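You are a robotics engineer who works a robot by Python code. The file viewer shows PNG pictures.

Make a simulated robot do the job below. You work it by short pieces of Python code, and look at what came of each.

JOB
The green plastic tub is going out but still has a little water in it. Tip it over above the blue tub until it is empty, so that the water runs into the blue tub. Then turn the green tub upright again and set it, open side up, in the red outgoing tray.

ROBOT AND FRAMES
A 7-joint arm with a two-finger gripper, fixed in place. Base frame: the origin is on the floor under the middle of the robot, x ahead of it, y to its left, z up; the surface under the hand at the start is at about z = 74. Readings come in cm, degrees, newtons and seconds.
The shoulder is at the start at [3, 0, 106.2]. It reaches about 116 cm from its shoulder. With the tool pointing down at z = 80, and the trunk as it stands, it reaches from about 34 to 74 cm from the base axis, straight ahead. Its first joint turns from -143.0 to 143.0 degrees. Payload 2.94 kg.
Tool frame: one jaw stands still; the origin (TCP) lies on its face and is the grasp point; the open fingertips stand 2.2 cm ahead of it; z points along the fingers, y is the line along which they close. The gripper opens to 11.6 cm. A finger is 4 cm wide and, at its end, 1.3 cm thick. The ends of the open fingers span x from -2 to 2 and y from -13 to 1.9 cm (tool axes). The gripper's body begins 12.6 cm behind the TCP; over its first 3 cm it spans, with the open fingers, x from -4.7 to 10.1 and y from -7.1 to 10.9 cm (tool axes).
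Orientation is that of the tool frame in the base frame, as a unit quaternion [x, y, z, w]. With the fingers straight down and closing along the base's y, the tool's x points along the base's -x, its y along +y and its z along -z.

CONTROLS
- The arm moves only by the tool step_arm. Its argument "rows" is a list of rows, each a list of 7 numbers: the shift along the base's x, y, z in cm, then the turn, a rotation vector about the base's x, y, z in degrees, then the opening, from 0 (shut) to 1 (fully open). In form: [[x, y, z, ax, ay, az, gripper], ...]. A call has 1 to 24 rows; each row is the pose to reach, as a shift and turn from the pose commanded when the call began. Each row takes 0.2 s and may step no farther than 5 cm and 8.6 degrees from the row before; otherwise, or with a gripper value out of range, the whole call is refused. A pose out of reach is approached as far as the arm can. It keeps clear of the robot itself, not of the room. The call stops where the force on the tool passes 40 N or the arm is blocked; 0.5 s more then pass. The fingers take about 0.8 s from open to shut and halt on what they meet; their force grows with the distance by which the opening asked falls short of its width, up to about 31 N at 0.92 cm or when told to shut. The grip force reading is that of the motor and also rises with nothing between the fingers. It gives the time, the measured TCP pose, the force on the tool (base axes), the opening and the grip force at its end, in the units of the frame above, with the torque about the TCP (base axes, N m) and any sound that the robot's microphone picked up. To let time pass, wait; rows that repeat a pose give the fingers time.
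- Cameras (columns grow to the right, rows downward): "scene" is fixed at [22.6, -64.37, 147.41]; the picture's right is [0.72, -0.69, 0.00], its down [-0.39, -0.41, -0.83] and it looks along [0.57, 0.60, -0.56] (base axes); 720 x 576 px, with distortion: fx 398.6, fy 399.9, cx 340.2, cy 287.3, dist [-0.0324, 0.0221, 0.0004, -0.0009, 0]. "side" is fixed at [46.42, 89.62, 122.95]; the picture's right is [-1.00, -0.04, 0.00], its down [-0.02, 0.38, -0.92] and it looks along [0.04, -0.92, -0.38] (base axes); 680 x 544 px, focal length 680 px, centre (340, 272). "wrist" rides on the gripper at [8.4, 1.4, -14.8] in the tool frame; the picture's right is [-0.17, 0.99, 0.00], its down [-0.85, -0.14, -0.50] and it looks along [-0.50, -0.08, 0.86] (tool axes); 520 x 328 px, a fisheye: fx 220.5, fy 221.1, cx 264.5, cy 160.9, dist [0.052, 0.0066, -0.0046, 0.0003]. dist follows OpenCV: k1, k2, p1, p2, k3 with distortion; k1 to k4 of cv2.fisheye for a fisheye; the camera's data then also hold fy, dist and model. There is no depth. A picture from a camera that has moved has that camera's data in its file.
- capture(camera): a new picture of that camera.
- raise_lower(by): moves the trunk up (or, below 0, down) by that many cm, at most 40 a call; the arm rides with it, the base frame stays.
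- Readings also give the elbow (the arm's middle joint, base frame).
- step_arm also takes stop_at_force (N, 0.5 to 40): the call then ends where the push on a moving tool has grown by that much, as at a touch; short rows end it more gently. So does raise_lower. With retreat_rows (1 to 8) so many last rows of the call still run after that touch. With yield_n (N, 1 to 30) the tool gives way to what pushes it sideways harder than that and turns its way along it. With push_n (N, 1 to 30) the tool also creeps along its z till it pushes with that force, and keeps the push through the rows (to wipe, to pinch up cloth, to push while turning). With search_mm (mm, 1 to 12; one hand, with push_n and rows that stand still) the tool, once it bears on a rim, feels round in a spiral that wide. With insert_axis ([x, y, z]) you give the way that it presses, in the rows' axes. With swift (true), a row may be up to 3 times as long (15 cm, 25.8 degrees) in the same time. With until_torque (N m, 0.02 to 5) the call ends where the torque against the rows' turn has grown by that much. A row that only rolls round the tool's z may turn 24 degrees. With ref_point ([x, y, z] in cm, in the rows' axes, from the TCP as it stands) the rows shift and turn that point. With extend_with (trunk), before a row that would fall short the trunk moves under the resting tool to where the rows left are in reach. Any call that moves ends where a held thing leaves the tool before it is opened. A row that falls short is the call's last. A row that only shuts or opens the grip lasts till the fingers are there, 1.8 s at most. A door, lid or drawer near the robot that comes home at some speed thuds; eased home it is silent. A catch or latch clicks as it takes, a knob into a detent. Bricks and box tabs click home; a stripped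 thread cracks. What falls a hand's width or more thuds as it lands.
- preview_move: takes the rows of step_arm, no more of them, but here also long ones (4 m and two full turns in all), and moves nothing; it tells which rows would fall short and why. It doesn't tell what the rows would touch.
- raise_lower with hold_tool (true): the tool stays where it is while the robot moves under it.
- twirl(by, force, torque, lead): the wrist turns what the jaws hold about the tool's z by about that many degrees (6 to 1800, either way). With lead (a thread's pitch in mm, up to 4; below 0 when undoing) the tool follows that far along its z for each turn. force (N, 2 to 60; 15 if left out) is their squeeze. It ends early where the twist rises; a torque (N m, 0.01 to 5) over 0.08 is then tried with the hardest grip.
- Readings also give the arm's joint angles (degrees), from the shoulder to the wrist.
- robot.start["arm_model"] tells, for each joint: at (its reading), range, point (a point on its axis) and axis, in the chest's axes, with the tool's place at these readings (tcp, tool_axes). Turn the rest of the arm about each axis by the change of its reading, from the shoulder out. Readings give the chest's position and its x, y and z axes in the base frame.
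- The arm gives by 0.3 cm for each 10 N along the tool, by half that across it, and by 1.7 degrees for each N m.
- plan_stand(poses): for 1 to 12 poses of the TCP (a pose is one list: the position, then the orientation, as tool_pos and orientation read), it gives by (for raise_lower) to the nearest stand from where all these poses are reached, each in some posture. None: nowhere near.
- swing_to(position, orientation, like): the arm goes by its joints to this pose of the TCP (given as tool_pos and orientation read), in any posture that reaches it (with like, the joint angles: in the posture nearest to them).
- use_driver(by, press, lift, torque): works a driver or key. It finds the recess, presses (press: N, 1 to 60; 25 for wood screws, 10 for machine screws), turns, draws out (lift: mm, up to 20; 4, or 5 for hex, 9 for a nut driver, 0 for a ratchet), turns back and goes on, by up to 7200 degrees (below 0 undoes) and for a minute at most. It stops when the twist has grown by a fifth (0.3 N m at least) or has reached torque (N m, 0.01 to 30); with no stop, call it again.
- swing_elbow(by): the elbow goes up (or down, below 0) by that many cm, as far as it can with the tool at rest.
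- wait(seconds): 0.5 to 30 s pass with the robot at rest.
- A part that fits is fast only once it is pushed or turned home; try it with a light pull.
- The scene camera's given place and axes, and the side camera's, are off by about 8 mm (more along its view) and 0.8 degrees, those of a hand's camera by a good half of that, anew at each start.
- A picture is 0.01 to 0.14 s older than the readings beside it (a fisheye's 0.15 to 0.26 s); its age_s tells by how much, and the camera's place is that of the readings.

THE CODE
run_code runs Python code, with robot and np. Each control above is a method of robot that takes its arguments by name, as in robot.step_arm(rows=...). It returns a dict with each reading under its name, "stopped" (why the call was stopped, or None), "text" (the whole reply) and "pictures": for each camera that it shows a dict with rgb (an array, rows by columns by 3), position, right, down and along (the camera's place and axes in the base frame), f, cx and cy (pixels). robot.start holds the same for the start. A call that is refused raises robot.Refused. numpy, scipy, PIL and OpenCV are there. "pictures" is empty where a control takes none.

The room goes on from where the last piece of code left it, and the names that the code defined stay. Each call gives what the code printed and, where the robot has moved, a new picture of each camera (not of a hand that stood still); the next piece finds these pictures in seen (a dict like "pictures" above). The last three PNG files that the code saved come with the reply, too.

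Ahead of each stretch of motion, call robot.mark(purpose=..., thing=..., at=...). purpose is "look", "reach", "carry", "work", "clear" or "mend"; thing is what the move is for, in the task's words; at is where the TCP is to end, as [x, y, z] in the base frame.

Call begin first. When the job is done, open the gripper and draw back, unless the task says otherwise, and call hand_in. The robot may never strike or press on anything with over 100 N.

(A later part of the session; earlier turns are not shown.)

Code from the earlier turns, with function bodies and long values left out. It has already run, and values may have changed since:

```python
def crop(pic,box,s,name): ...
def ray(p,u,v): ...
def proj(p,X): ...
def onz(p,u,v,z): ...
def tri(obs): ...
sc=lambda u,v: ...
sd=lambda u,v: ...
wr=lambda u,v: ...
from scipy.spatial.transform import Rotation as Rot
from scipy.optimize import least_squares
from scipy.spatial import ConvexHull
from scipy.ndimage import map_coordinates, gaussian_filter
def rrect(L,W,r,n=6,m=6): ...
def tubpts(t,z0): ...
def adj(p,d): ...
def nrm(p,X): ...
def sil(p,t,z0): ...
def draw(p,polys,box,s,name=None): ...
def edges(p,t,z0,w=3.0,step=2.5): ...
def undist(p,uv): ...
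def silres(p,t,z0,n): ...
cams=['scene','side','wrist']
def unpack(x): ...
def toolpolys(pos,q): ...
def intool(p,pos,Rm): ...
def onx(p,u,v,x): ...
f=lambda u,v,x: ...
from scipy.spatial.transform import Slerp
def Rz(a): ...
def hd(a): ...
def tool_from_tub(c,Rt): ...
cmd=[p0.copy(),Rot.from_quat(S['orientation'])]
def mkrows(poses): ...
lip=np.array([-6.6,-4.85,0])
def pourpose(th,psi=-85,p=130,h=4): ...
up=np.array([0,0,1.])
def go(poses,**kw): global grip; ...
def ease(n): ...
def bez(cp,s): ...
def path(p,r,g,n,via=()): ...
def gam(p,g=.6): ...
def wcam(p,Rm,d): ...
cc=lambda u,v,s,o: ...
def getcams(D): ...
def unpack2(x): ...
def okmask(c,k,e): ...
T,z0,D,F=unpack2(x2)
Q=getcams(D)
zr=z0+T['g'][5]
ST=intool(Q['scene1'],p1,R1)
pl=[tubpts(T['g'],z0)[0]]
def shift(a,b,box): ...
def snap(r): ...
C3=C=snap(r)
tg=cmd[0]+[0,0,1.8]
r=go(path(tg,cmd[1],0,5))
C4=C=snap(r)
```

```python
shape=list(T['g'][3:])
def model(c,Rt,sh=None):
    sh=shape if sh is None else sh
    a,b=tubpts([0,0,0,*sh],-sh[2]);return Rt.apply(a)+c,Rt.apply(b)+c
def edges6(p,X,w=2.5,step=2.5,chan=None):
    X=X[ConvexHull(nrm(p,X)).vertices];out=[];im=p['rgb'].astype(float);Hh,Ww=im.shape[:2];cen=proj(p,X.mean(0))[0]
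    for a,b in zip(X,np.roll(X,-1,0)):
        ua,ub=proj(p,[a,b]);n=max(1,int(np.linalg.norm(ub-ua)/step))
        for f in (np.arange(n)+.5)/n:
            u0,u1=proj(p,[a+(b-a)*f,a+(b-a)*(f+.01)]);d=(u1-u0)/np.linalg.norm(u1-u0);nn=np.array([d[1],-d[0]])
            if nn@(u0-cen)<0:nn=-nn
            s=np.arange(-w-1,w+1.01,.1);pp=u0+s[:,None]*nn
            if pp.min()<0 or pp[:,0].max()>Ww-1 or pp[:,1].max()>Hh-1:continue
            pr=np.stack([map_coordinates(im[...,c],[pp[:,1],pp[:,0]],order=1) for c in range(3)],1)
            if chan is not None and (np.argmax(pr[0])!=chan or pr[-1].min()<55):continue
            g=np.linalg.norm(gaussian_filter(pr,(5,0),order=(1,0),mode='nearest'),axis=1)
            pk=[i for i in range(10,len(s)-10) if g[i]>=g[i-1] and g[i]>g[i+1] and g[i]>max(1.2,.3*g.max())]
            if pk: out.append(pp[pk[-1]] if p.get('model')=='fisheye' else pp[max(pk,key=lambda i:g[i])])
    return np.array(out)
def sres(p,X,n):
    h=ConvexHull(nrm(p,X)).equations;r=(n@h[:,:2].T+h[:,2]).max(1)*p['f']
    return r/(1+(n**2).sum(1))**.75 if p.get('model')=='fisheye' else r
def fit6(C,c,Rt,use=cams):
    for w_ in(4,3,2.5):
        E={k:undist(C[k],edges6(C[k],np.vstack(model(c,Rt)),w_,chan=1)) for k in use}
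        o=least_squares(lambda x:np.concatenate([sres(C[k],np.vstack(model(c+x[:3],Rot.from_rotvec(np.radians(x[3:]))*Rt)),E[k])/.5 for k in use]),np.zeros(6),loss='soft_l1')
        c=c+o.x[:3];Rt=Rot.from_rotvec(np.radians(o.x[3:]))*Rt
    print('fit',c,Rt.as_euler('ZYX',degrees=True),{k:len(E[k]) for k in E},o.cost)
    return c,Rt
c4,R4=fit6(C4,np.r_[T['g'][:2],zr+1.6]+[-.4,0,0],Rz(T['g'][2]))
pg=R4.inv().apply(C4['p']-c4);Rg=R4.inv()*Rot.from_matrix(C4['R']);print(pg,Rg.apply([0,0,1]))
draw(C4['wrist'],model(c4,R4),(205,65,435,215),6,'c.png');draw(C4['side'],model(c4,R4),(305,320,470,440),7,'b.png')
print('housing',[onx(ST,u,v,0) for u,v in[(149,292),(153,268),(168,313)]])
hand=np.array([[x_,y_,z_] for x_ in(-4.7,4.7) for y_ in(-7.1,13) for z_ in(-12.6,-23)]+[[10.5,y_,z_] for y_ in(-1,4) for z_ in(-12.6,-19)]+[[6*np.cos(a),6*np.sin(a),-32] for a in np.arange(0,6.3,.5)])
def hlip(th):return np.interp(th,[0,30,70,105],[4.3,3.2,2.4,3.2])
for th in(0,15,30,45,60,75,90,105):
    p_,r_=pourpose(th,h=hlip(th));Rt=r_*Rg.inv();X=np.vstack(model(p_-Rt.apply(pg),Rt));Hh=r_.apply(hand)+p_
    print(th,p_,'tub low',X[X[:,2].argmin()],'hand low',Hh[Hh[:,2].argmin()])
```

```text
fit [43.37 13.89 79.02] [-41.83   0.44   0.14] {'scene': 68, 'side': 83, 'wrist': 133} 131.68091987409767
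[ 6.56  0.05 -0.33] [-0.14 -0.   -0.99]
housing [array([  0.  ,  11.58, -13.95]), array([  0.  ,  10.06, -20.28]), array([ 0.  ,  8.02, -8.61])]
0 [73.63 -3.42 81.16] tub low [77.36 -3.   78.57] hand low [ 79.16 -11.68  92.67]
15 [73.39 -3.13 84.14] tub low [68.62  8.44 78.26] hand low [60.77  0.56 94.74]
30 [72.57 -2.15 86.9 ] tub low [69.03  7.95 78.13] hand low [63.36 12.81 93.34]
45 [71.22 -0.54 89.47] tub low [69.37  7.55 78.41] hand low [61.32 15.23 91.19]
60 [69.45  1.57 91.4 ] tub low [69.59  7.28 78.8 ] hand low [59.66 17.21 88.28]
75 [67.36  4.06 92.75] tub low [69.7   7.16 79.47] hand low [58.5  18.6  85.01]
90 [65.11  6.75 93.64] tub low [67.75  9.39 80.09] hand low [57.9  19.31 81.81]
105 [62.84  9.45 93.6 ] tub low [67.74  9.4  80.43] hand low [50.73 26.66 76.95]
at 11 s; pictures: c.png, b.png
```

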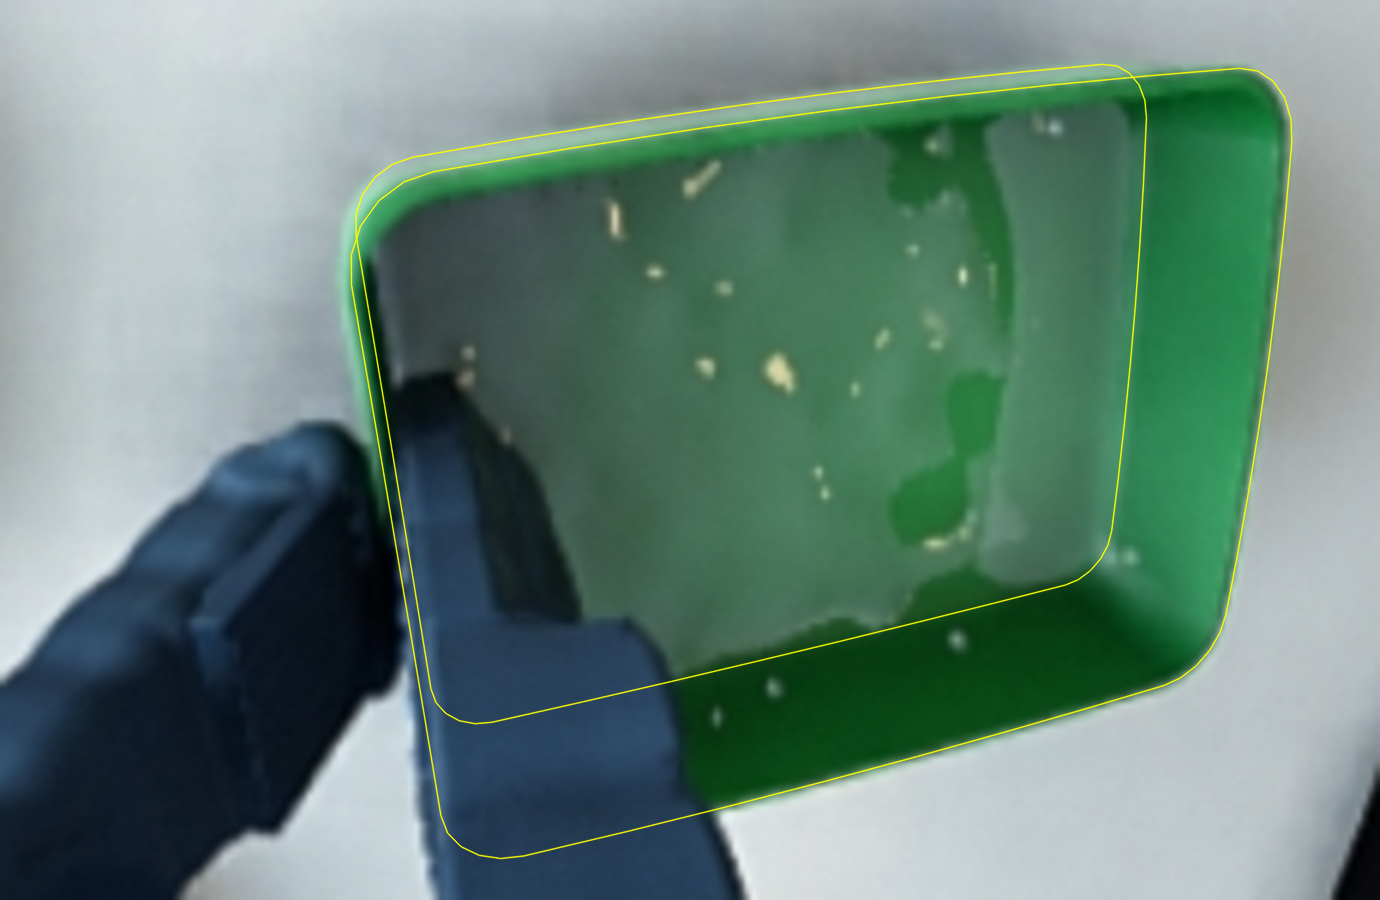

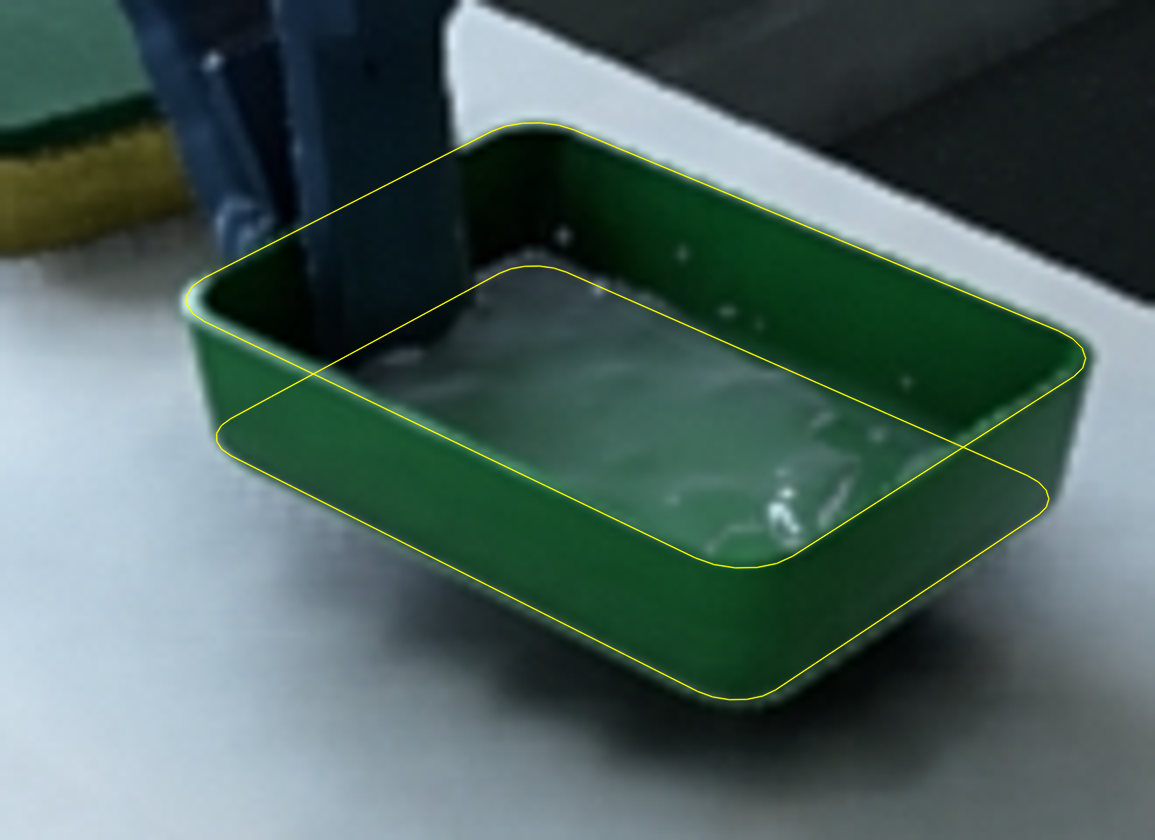

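```python
def hlip(th):return np.interp(th,[0,30,70,105],[4.6,3.3,2.5,3.6])
def pourpose(th,psi=-85,p=130,h=None):
    h=hlip(th) if h is None else h
    Rt=Rot.from_rotvec(hd(p+90)*np.radians(th))*Rz(psi)
    L=np.r_[T['b'][:2],zr+h]-np.interp(th,[0,60,100],[1.0,1.0,0.5])*hd(p)
    return tool_from_tub(L-Rt.apply(lip),Rt)
A=pourpose(0)
ps=path(A[0],A[1],0,22,via=[cmd[0]+[0,0,4.5],(cmd[0]+A[0])/2+[0,0,2]])
for p_,r_,g in ps[::3]:
    Rt=r_*Rg.inv();print(p_-Rt.apply(pg),Rt.as_euler('ZYX',degrees=True))
pv=robot.preview_move(rows=mkrows(ps[3::3]+[(*pourpose(t),0) for t in range(10,111,10)]))['text'];print(pv)
if 'every row' in pv:
    robot.mark(purpose='carry',thing='green plastic tub',at=list(map(float,A[0])))
    r=go(ps)
```

```text
[43.57 14.01 79.  ] [-42.06   0.43   0.22]
[44.12 14.16 79.97] [-45.56   0.4    0.19]
[46.38 13.79 81.27] [-52.14   0.35   0.14]
[51.18 12.26 82.12] [-60.46   0.27   0.08]
[58.    9.65 82.31] [-69.23   0.18   0.04]
[65.17  6.68 82.11] [-77.11   0.09   0.01]
[70.68  4.3  81.88] [-82.81   0.02   0.  ]
[72.82  3.35 81.79] [-85.   0.   0.]
every row is in reach
clock: 16.8
tool_pos: [73.4, -3.25, 81.52]
orientation: [-0.048, 0.997, 0.067, -0.003]
contact_force: [0.3, -0.3, -1.2]
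wrist_torque: [-0.06, 0.0, 0.0]
width: 0.26
gripper_force: 27.5
joint angles: [-11.3, 31.6, 12.1, 0.8, 9.3, 28.2, -19.5]
elbow: [52.27, -2.95, 119.74]
joints allow a turn about the tool's z of: [190.0, -160.0]
trunk travel left (down, up): [-24.0, 25.0]
chest position: [0.39, 0.01, 114.48]
chest axes: [[1.0, 0.0, -0.0026], [0.0, 1.0, 0.0001], [0.0026, -0.0001, 1.0]]
err [-0.04 -0.06  0.06] [-0.06 -0.25  0.27]
at 17 s; pictures: scene, wrist, side
```

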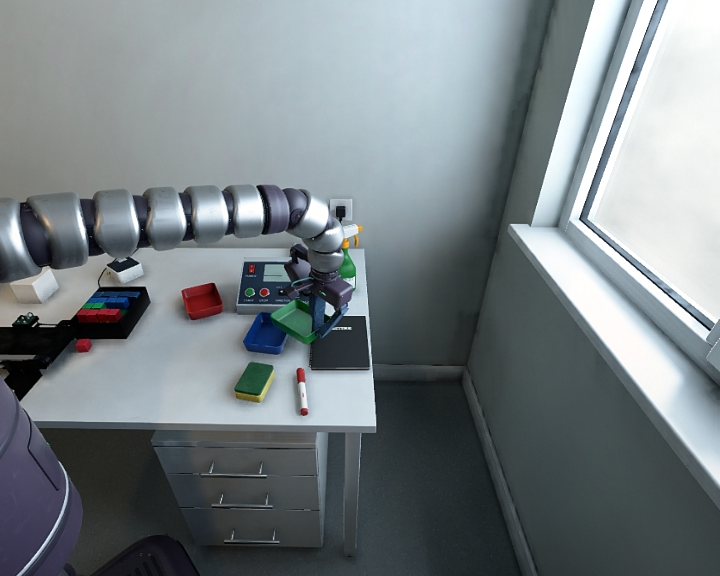

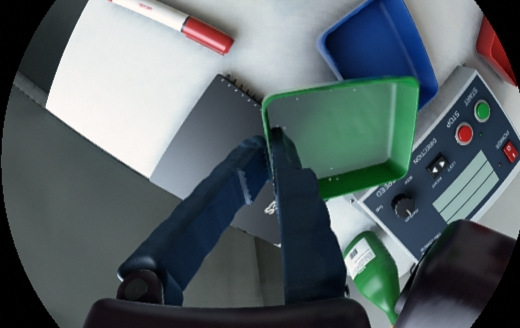

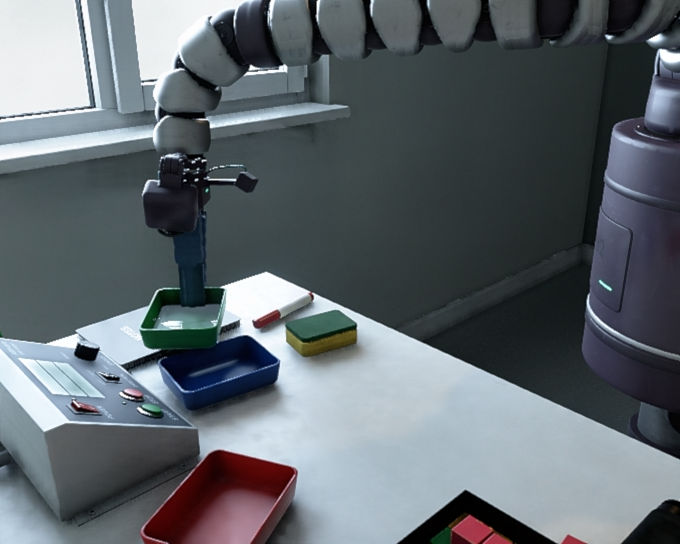

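```python
C5=snap(r);print(shift(C3['wrist']['rgb'],C5['wrist']['rgb'],(385,85,412,170)))
ths=np.cumsum([.4,.7,1,1.2,1.4,1.6,1.8,2,2.1,2.2,2.2,2.2,2.2,2.2,2.2,2.3,2.4,2.5,2.6,2.7,2.8,2.8,2.6,1.9]);print(ths[-1])
ps=[(*pourpose(t),0) for t in ths]
robot.mark(purpose='work',thing='green plastic tub',at=list(map(float,pourpose(102)[0])))
r=go(ps)
```

```text
[-1.8  -4.33]
47.99999999999999
clock: 23.1
tool_pos: [70.81, 0.03, 90.14]
orientation: [-0.058, 0.933, -0.26, 0.241]
contact_force: [0.0, -0.7, -0.7]
wrist_torque: [-0.05, -0.02, 0.02]
width: 0.26
gripper_force: 27.9
joint angles: [-13.3, 19.7, -3.6, 22.2, -73.7, 11.5, 77.3]
elbow: [44.25, 12.99, 132.33]
joints allow a turn about the tool's z of: [120.0, -250.0]
trunk travel left (down, up): [-24.0, 25.0]
chest position: [0.25, -0.0, 114.52]
chest axes: [[1.0, -0.0001, -0.0022], [0.0001, 1.0, -0.0005], [0.0022, 0.0005, 1.0]]
err [ 0.1  -0.04  0.13] [0.06 0.11 0.03]
at 23 s; pictures: scene, wrist, side
```

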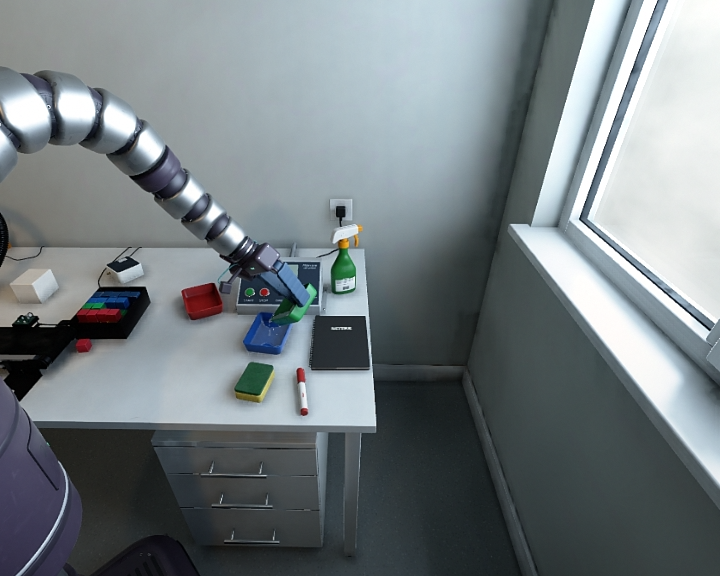

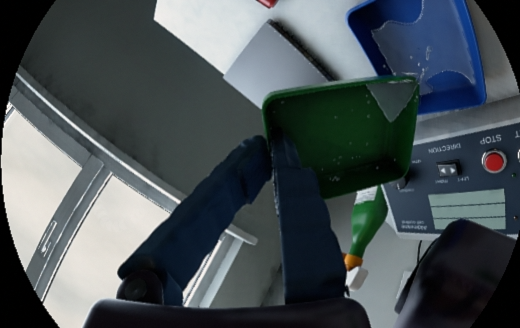

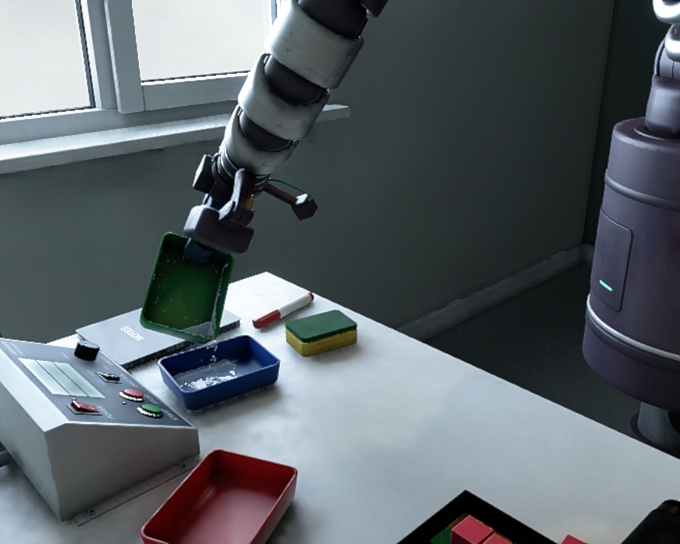

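```python
C6=C=snap(r)
draw(gam(C['scene'],.8),[],(200,260,340,380),9,'a.png');draw(gam(C['side'],.7),[],(120,240,340,440),6,'b.png')
draw(gam(C['wrist'],.7),[],(240,20,500,230),5,'c.png');
```

```text
at 23 s; pictures: a.png, b.png, c.png
```

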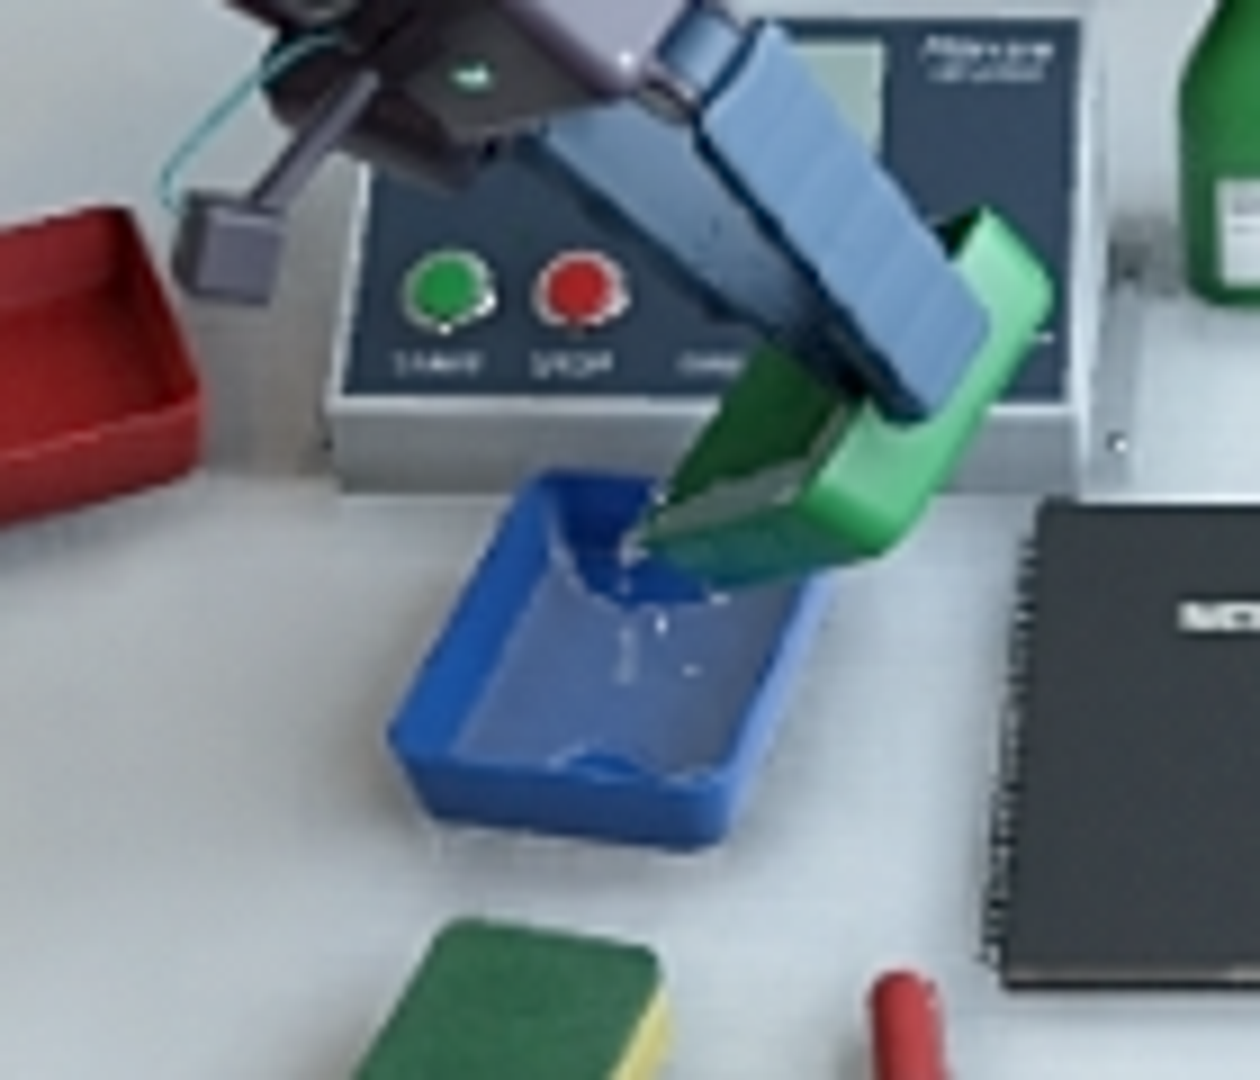

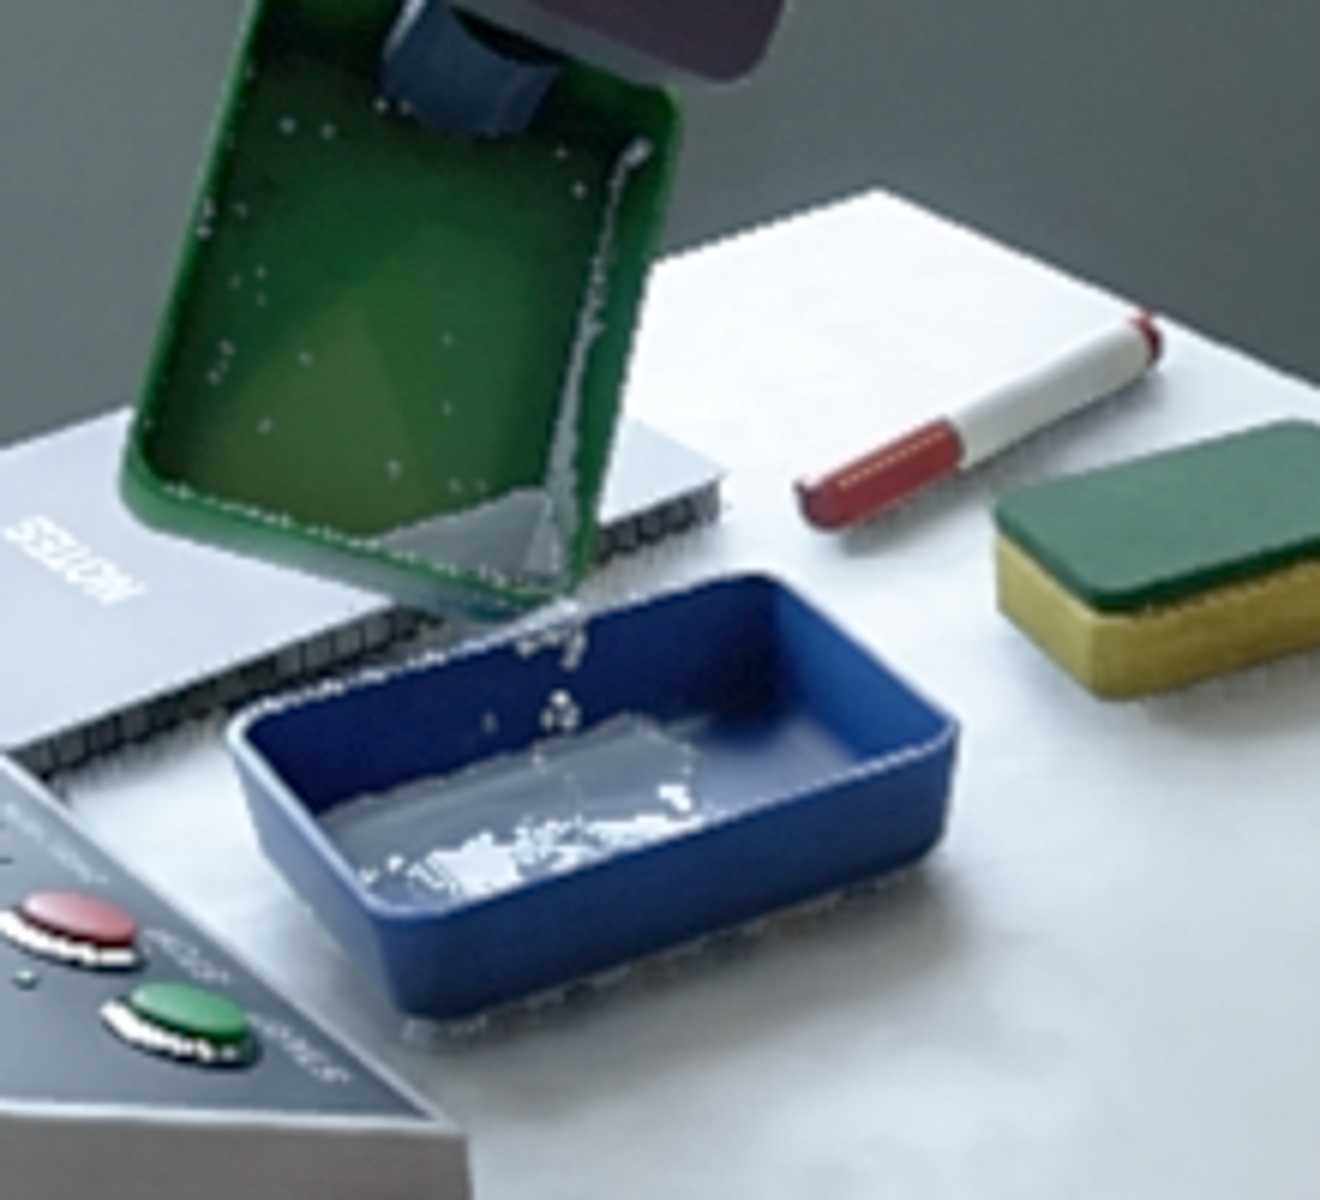

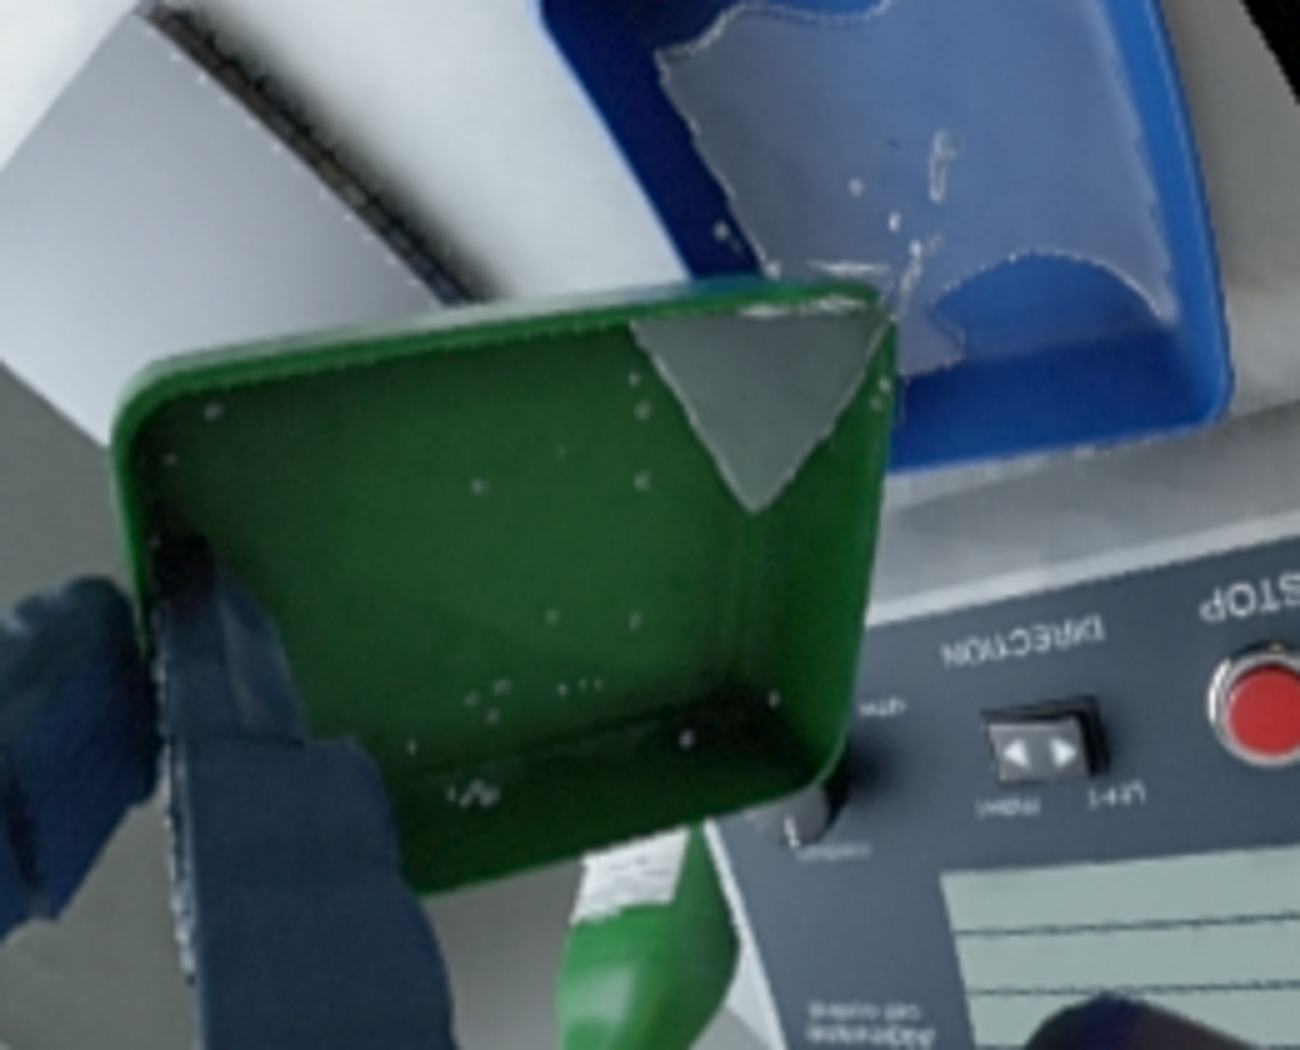

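```python
ths=48+(103-48)*ease(20)
ps=[(*pourpose(t),0) for t in ths]
pv=robot.preview_move(rows=mkrows(ps))['text'];print(pv)
if 'every row' in pv:
    robot.mark(purpose='work',thing='green plastic tub',at=list(map(float,ps[-1][0])))
    r=go(ps,stop_at_force=8)
    r=robot.wait(seconds=2.0);print(r['text'])
```

```text
every row is in reach
clock: 34.0
tool_pos: [62.54, 9.63, 94.16]
orientation: [-0.059, 0.662, -0.578, 0.473]
contact_force: [0.3, 0.2, -0.8]
wrist_torque: [0.02, 0.01, -0.04]
width: 0.26
gripper_force: 28.3
joint angles: [-18.1, 29.9, -22.4, 18.4, -73.9, 33.8, 107.9]
elbow: [34.02, 29.41, 112.58]
joints allow a turn about the tool's z of: [70.0, -280.0]
trunk travel left (down, up): [-24.0, 25.0]
chest position: [0.22, 0.12, 114.62]
chest axes: [[1.0, 0.0, -0.0018], [0.0, 1.0, -0.0013], [0.0018, 0.0013, 1.0]]
err [-0.08 -0.08  0.12] [-0.04 -0.25  0.14]
clock: 36.0
tool_pos: [62.52, 9.65, 94.15]
orientation: [-0.06, 0.662, -0.579, 0.471]
contact_force: [0.4, -0.9, -1.1]
mean force: [0.23, -0.15, -0.47]
wrist_torque: [-0.02, 0.04, -0.01]
width: 0.26
gripper_force: 27.2
joint angles: [-18.2, 29.9, -22.4, 18.3, -73.9, 33.8, 107.8]
elbow: [33.82, 30.06, 112.55]
trunk travel left (down, up): [-24.0, 25.0]
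chest position: [0.22, 0.13, 114.62]
chest axes: [[1.0, 0.0, -0.0018], [0.0, 1.0, -0.0013], [0.0018, 0.0013, 1.0]]
at 36 s; pictures: scene, wrist, side
```

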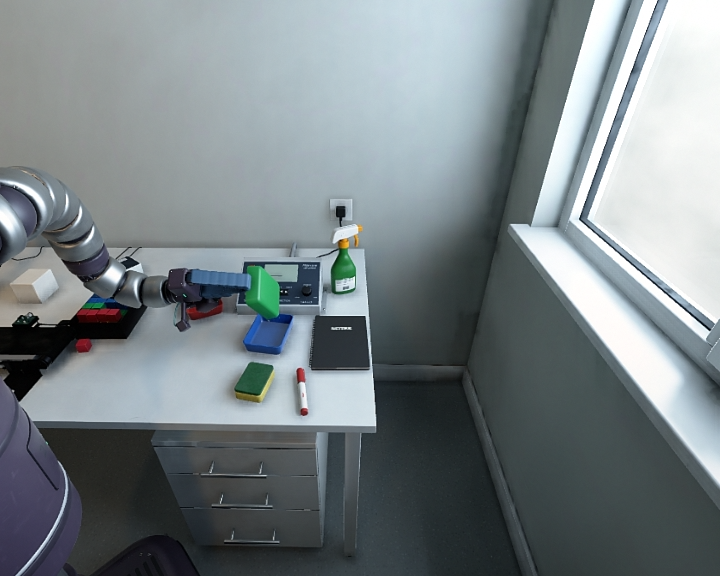

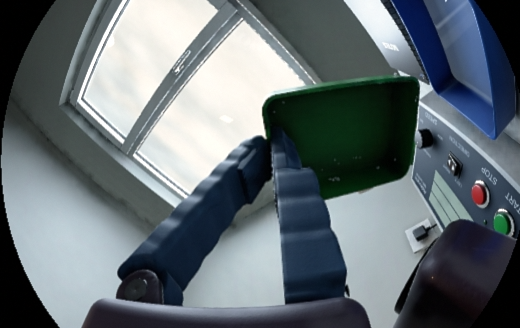

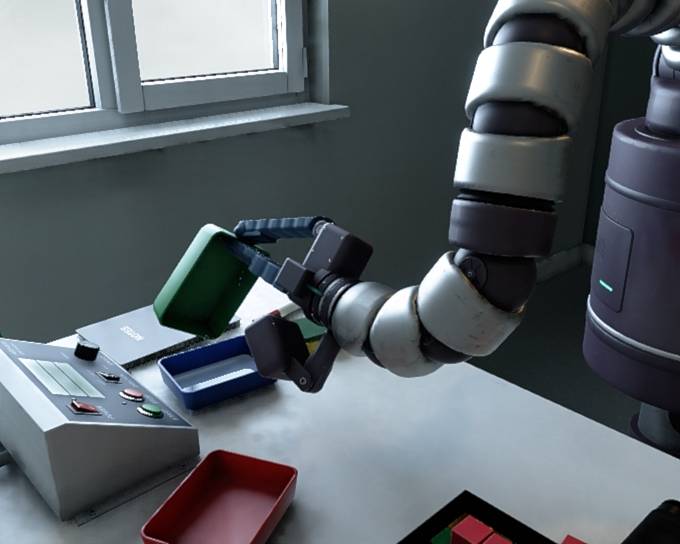

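```python
C7=C=snap(r)
draw(gam(C['scene'],.8),[],(140,240,340,380),7,'a.png');draw(gam(C['side'],.7),[],(120,220,400,460),5,'b.png')
draw(gam(C['wrist'],.6),[],(240,20,500,230),5,'c.png');
```

```text
at 36 s; pictures: a.png, b.png, c.png
```

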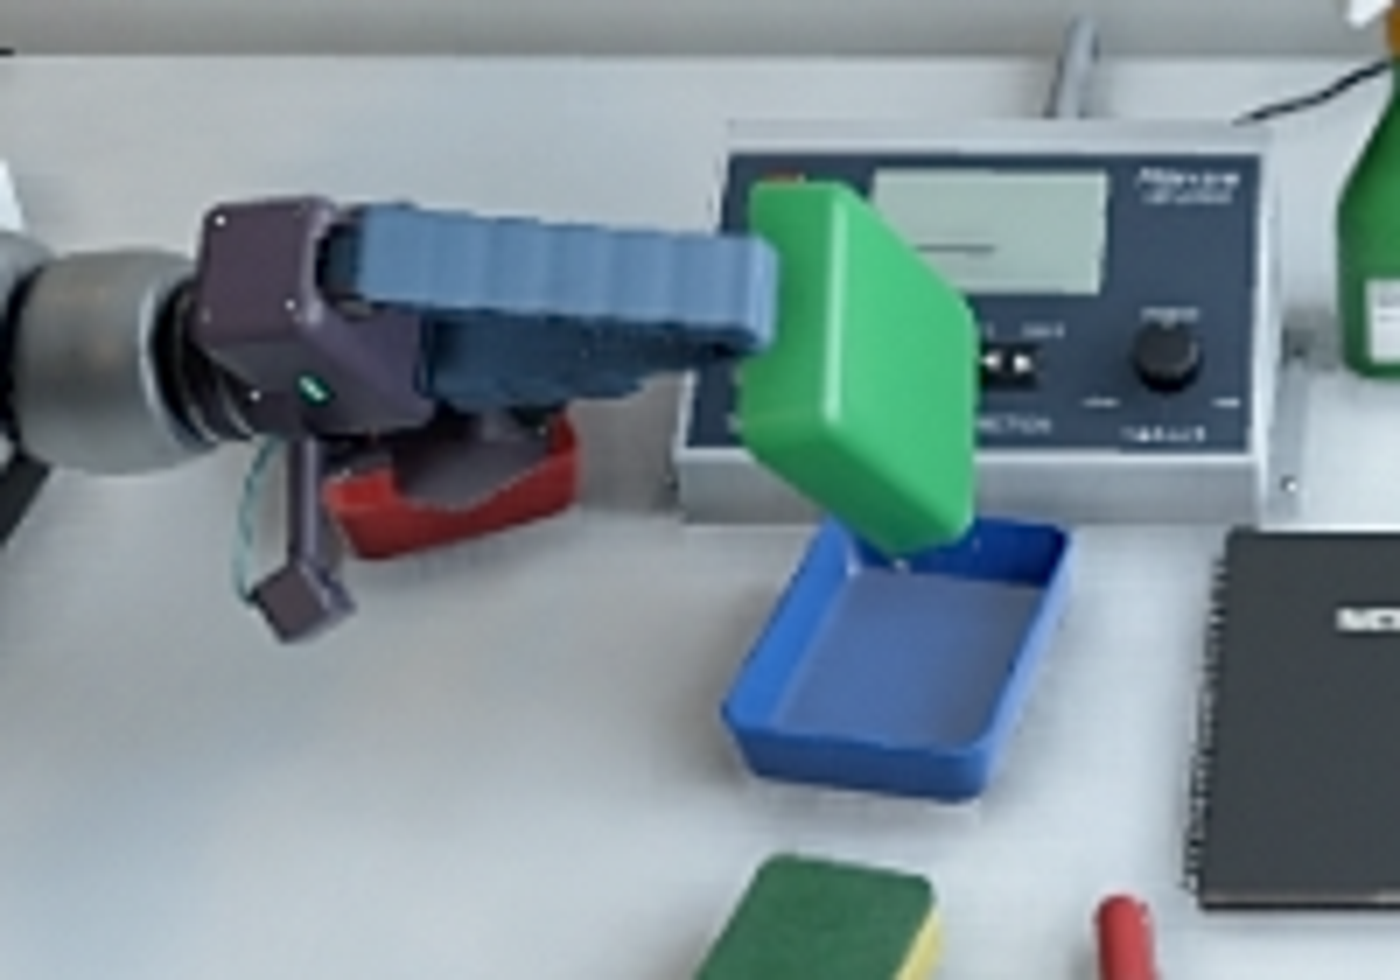

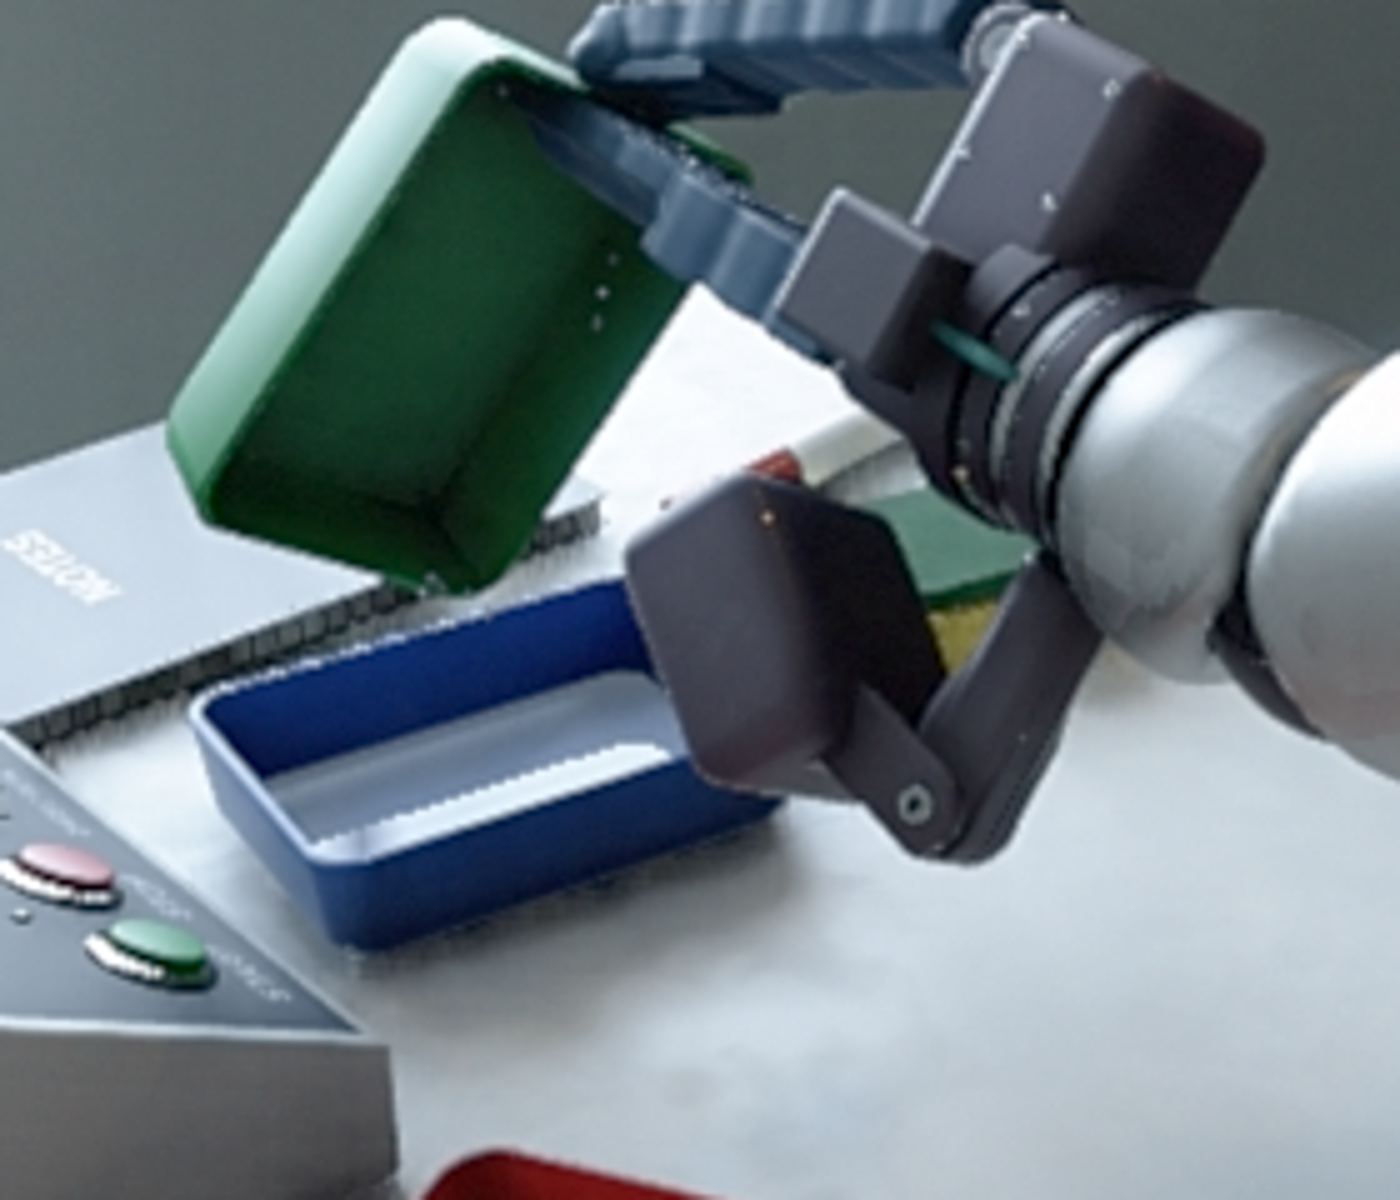

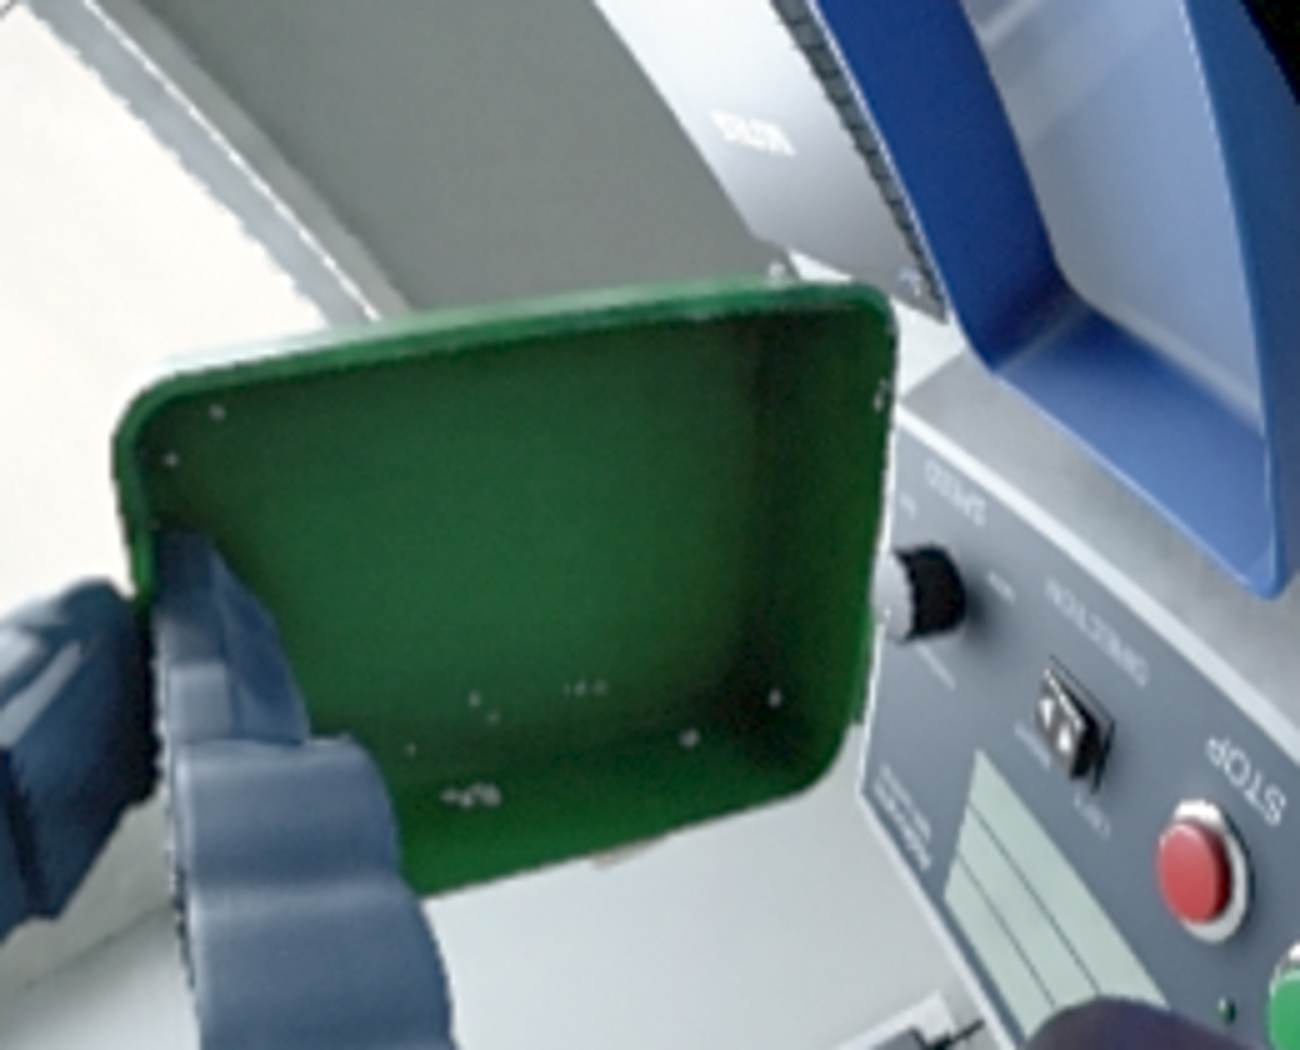

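```python
print('console back',tri([(Q['scene'],243.5,262),(Q['side'],45,432)]),'front',tri([(Q['scene'],)+sc(640,268)[1:],(Q['side'],)+sd(270,473)[1:]]))
Rt0=cmd[1]*Rg.inv();c0=cmd[0]-Rt0.apply(pg)
Rr=Rz(T['r'][2]-180);cr=np.r_[T['r'][:2],zr]
cend=cr+[0,0,4.3]
n=24;tt=np.arange(1,n+1)/n
def trap(t,a=.25):
    t=np.clip(t,0,1);v=1/(1-a)
    return np.where(t<a,v*t*t/(2*a),np.where(t>1-a,1-v*(1-t)**2/(2*a),v*(t-a/2)))
sl=Slerp([0,1],Rot.concatenate([Rt0,Rr]));ps=[]
for t,s in zip(tt,ease(n)):
    c=bez([c0,c0+[1.5,-2,0],c0+[-3,6,0.5],cend+[-2,-1,7],cend],s);Rt=sl(float(trap(t/.85)))
    ps.append((*tool_from_tub(c,Rt),0));X=np.vstack(model(c,Rt))
    a=(X-[65.9,25.4,0])@hd(48);b=(X-[65.9,25.4,0])@hd(-42);m=(a>-2)&(b>-2)
    print(c,round(np.degrees(np.arccos(min(1,Rt.apply(up)[2])))),'low',X[:,2].min().round(1),'console',(X[m,2]-(78.5+np.maximum(a[m],0)*.5)).min().round(1) if m.any() else None,'hand',(ps[-1][1].apply(hand)+ps[-1][0])[:,2].min().round(1))
pv=robot.preview_move(rows=mkrows(ps))['text'];print(pv)
```

```text
console back (array([76.93, 36.32, 83.8 ]), [0.73, 0.73]) front (array([66.07, 25.65, 77.53]), [0.1, 0.1])
[66.08 11.38 88.7 ] 102 low 80.7 console None hand 78.4
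[66.16 11.28 88.71] 100 low 80.7 console None hand 79.1
[66.25 11.18 88.71] 97 low 80.6 console None hand 80.4
[66.31 11.15 88.72] 93 low 80.6 console None hand 81.6
[66.31 11.27 88.73] 87 low 80.6 console None hand 83.1
[66.21 11.62 88.75] 80 low 80.7 console None hand 84.8
[65.98 12.27 88.77] 73 low 80.6 console 8.2 hand 86.5
[65.61 13.28 88.77] 67 low 80.6 console 7.9 hand 88.3
[65.12 14.67 88.75] 60 low 80.7 console 6.8 hand 90.1
[64.52 16.44 88.7 ] 53 low 80.9 console 6.1 hand 91.9
[63.83 18.54 88.58] 46 low 81.1 console 4.9 hand 93.5
[63.11 20.9  88.39] 40 low 81.3 console 3.5 hand 95.0
[62.4  23.42 88.1 ] 33 low 81.6 console 4.1 hand 96.3
[61.73 25.98 87.7 ] 26 low 81.8 console 3.4 hand 97.3
[61.16 28.44 87.18] 19 low 81.9 console 4.9 hand 97.8
[60.71 30.69 86.55] 13 low 82.0 console 6.2 hand 98.0
[60.4  32.63 85.82] 8 low 81.9 console 5.4 hand 97.6
[60.23 34.19 85.02] 4 low 81.6 console None hand 96.7
[60.19 35.36 84.18] 1 low 81.1 console None hand 95.6
[60.24 36.15 83.36] 0 low 80.4 console None hand 94.6
[60.36 36.62 82.62] 0 low 79.7 console None hand 93.8
[60.49 36.86 82.03] 0 low 79.1 console None hand 93.2
[60.6  36.95 81.63] 0 low 78.7 console None hand 92.8
[60.64 36.97 81.49] 0 low 78.6 console None hand 92.7
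every row is in reach
at 36 s; pictures: scene, wrist, side
```

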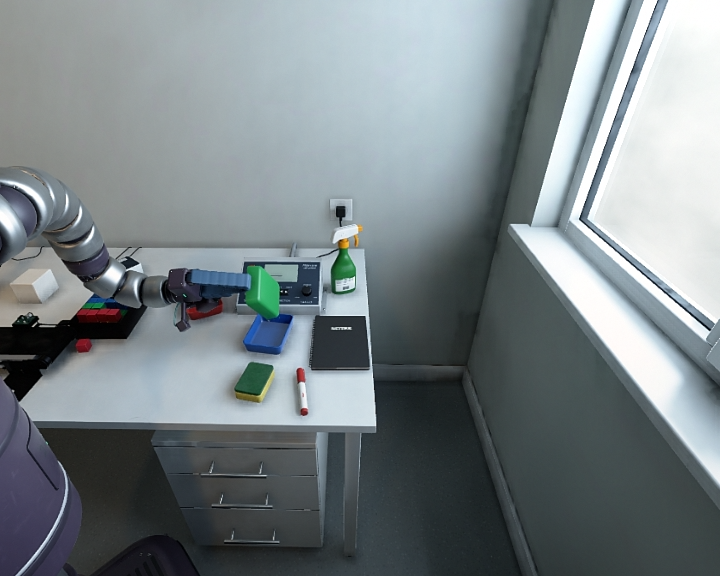

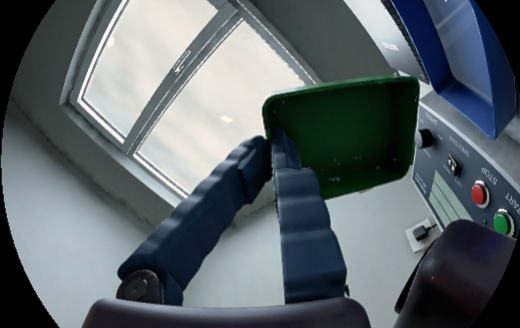

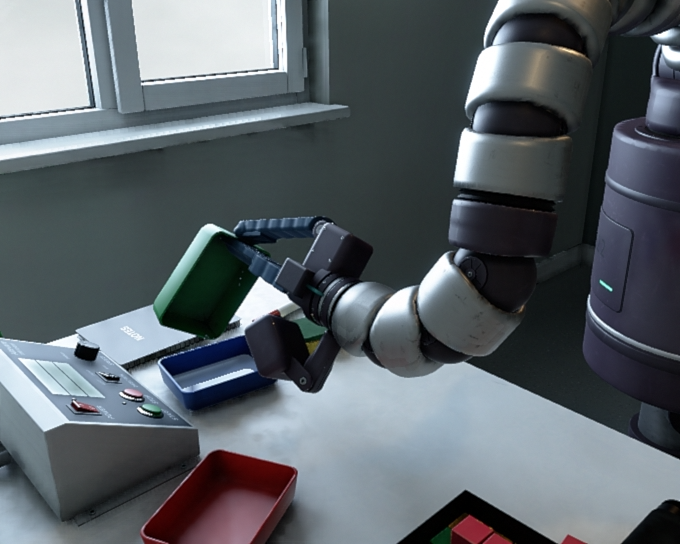

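```python
robot.mark(purpose='carry',thing='green plastic tub',at=list(map(float,tool_from_tub(cr+[0,0,1.6],Rr)[0])))
r=go(ps)
```

```text
clock: 41.1
tool_pos: [58.61, 30.75, 81.25]
orientation: [0.157, 0.985, 0.068, 0.009]
contact_force: [0.2, 1.4, -1.1]
wrist_torque: [-0.03, 0.0, -0.01]
width: 0.26
gripper_force: 27.5
joint angles: [-53.9, 23.2, 22.5, 13.7, -9.8, 15.6, 35.0]
elbow: [42.7, 20.18, 127.62]
joints allow a turn about the tool's z of: [140.0, -210.0]
trunk travel left (down, up): [-24.0, 25.0]
chest position: [0.24, 0.13, 114.6]
chest axes: [[1.0, 0.0001, -0.002], [-0.0001, 1.0, -0.0013], [0.002, 0.0013, 1.0]]
err [-0.01  0.02  0.09] [ 0.09 -0.04 -0.02]
at 41 s; pictures: scene, wrist, side
```

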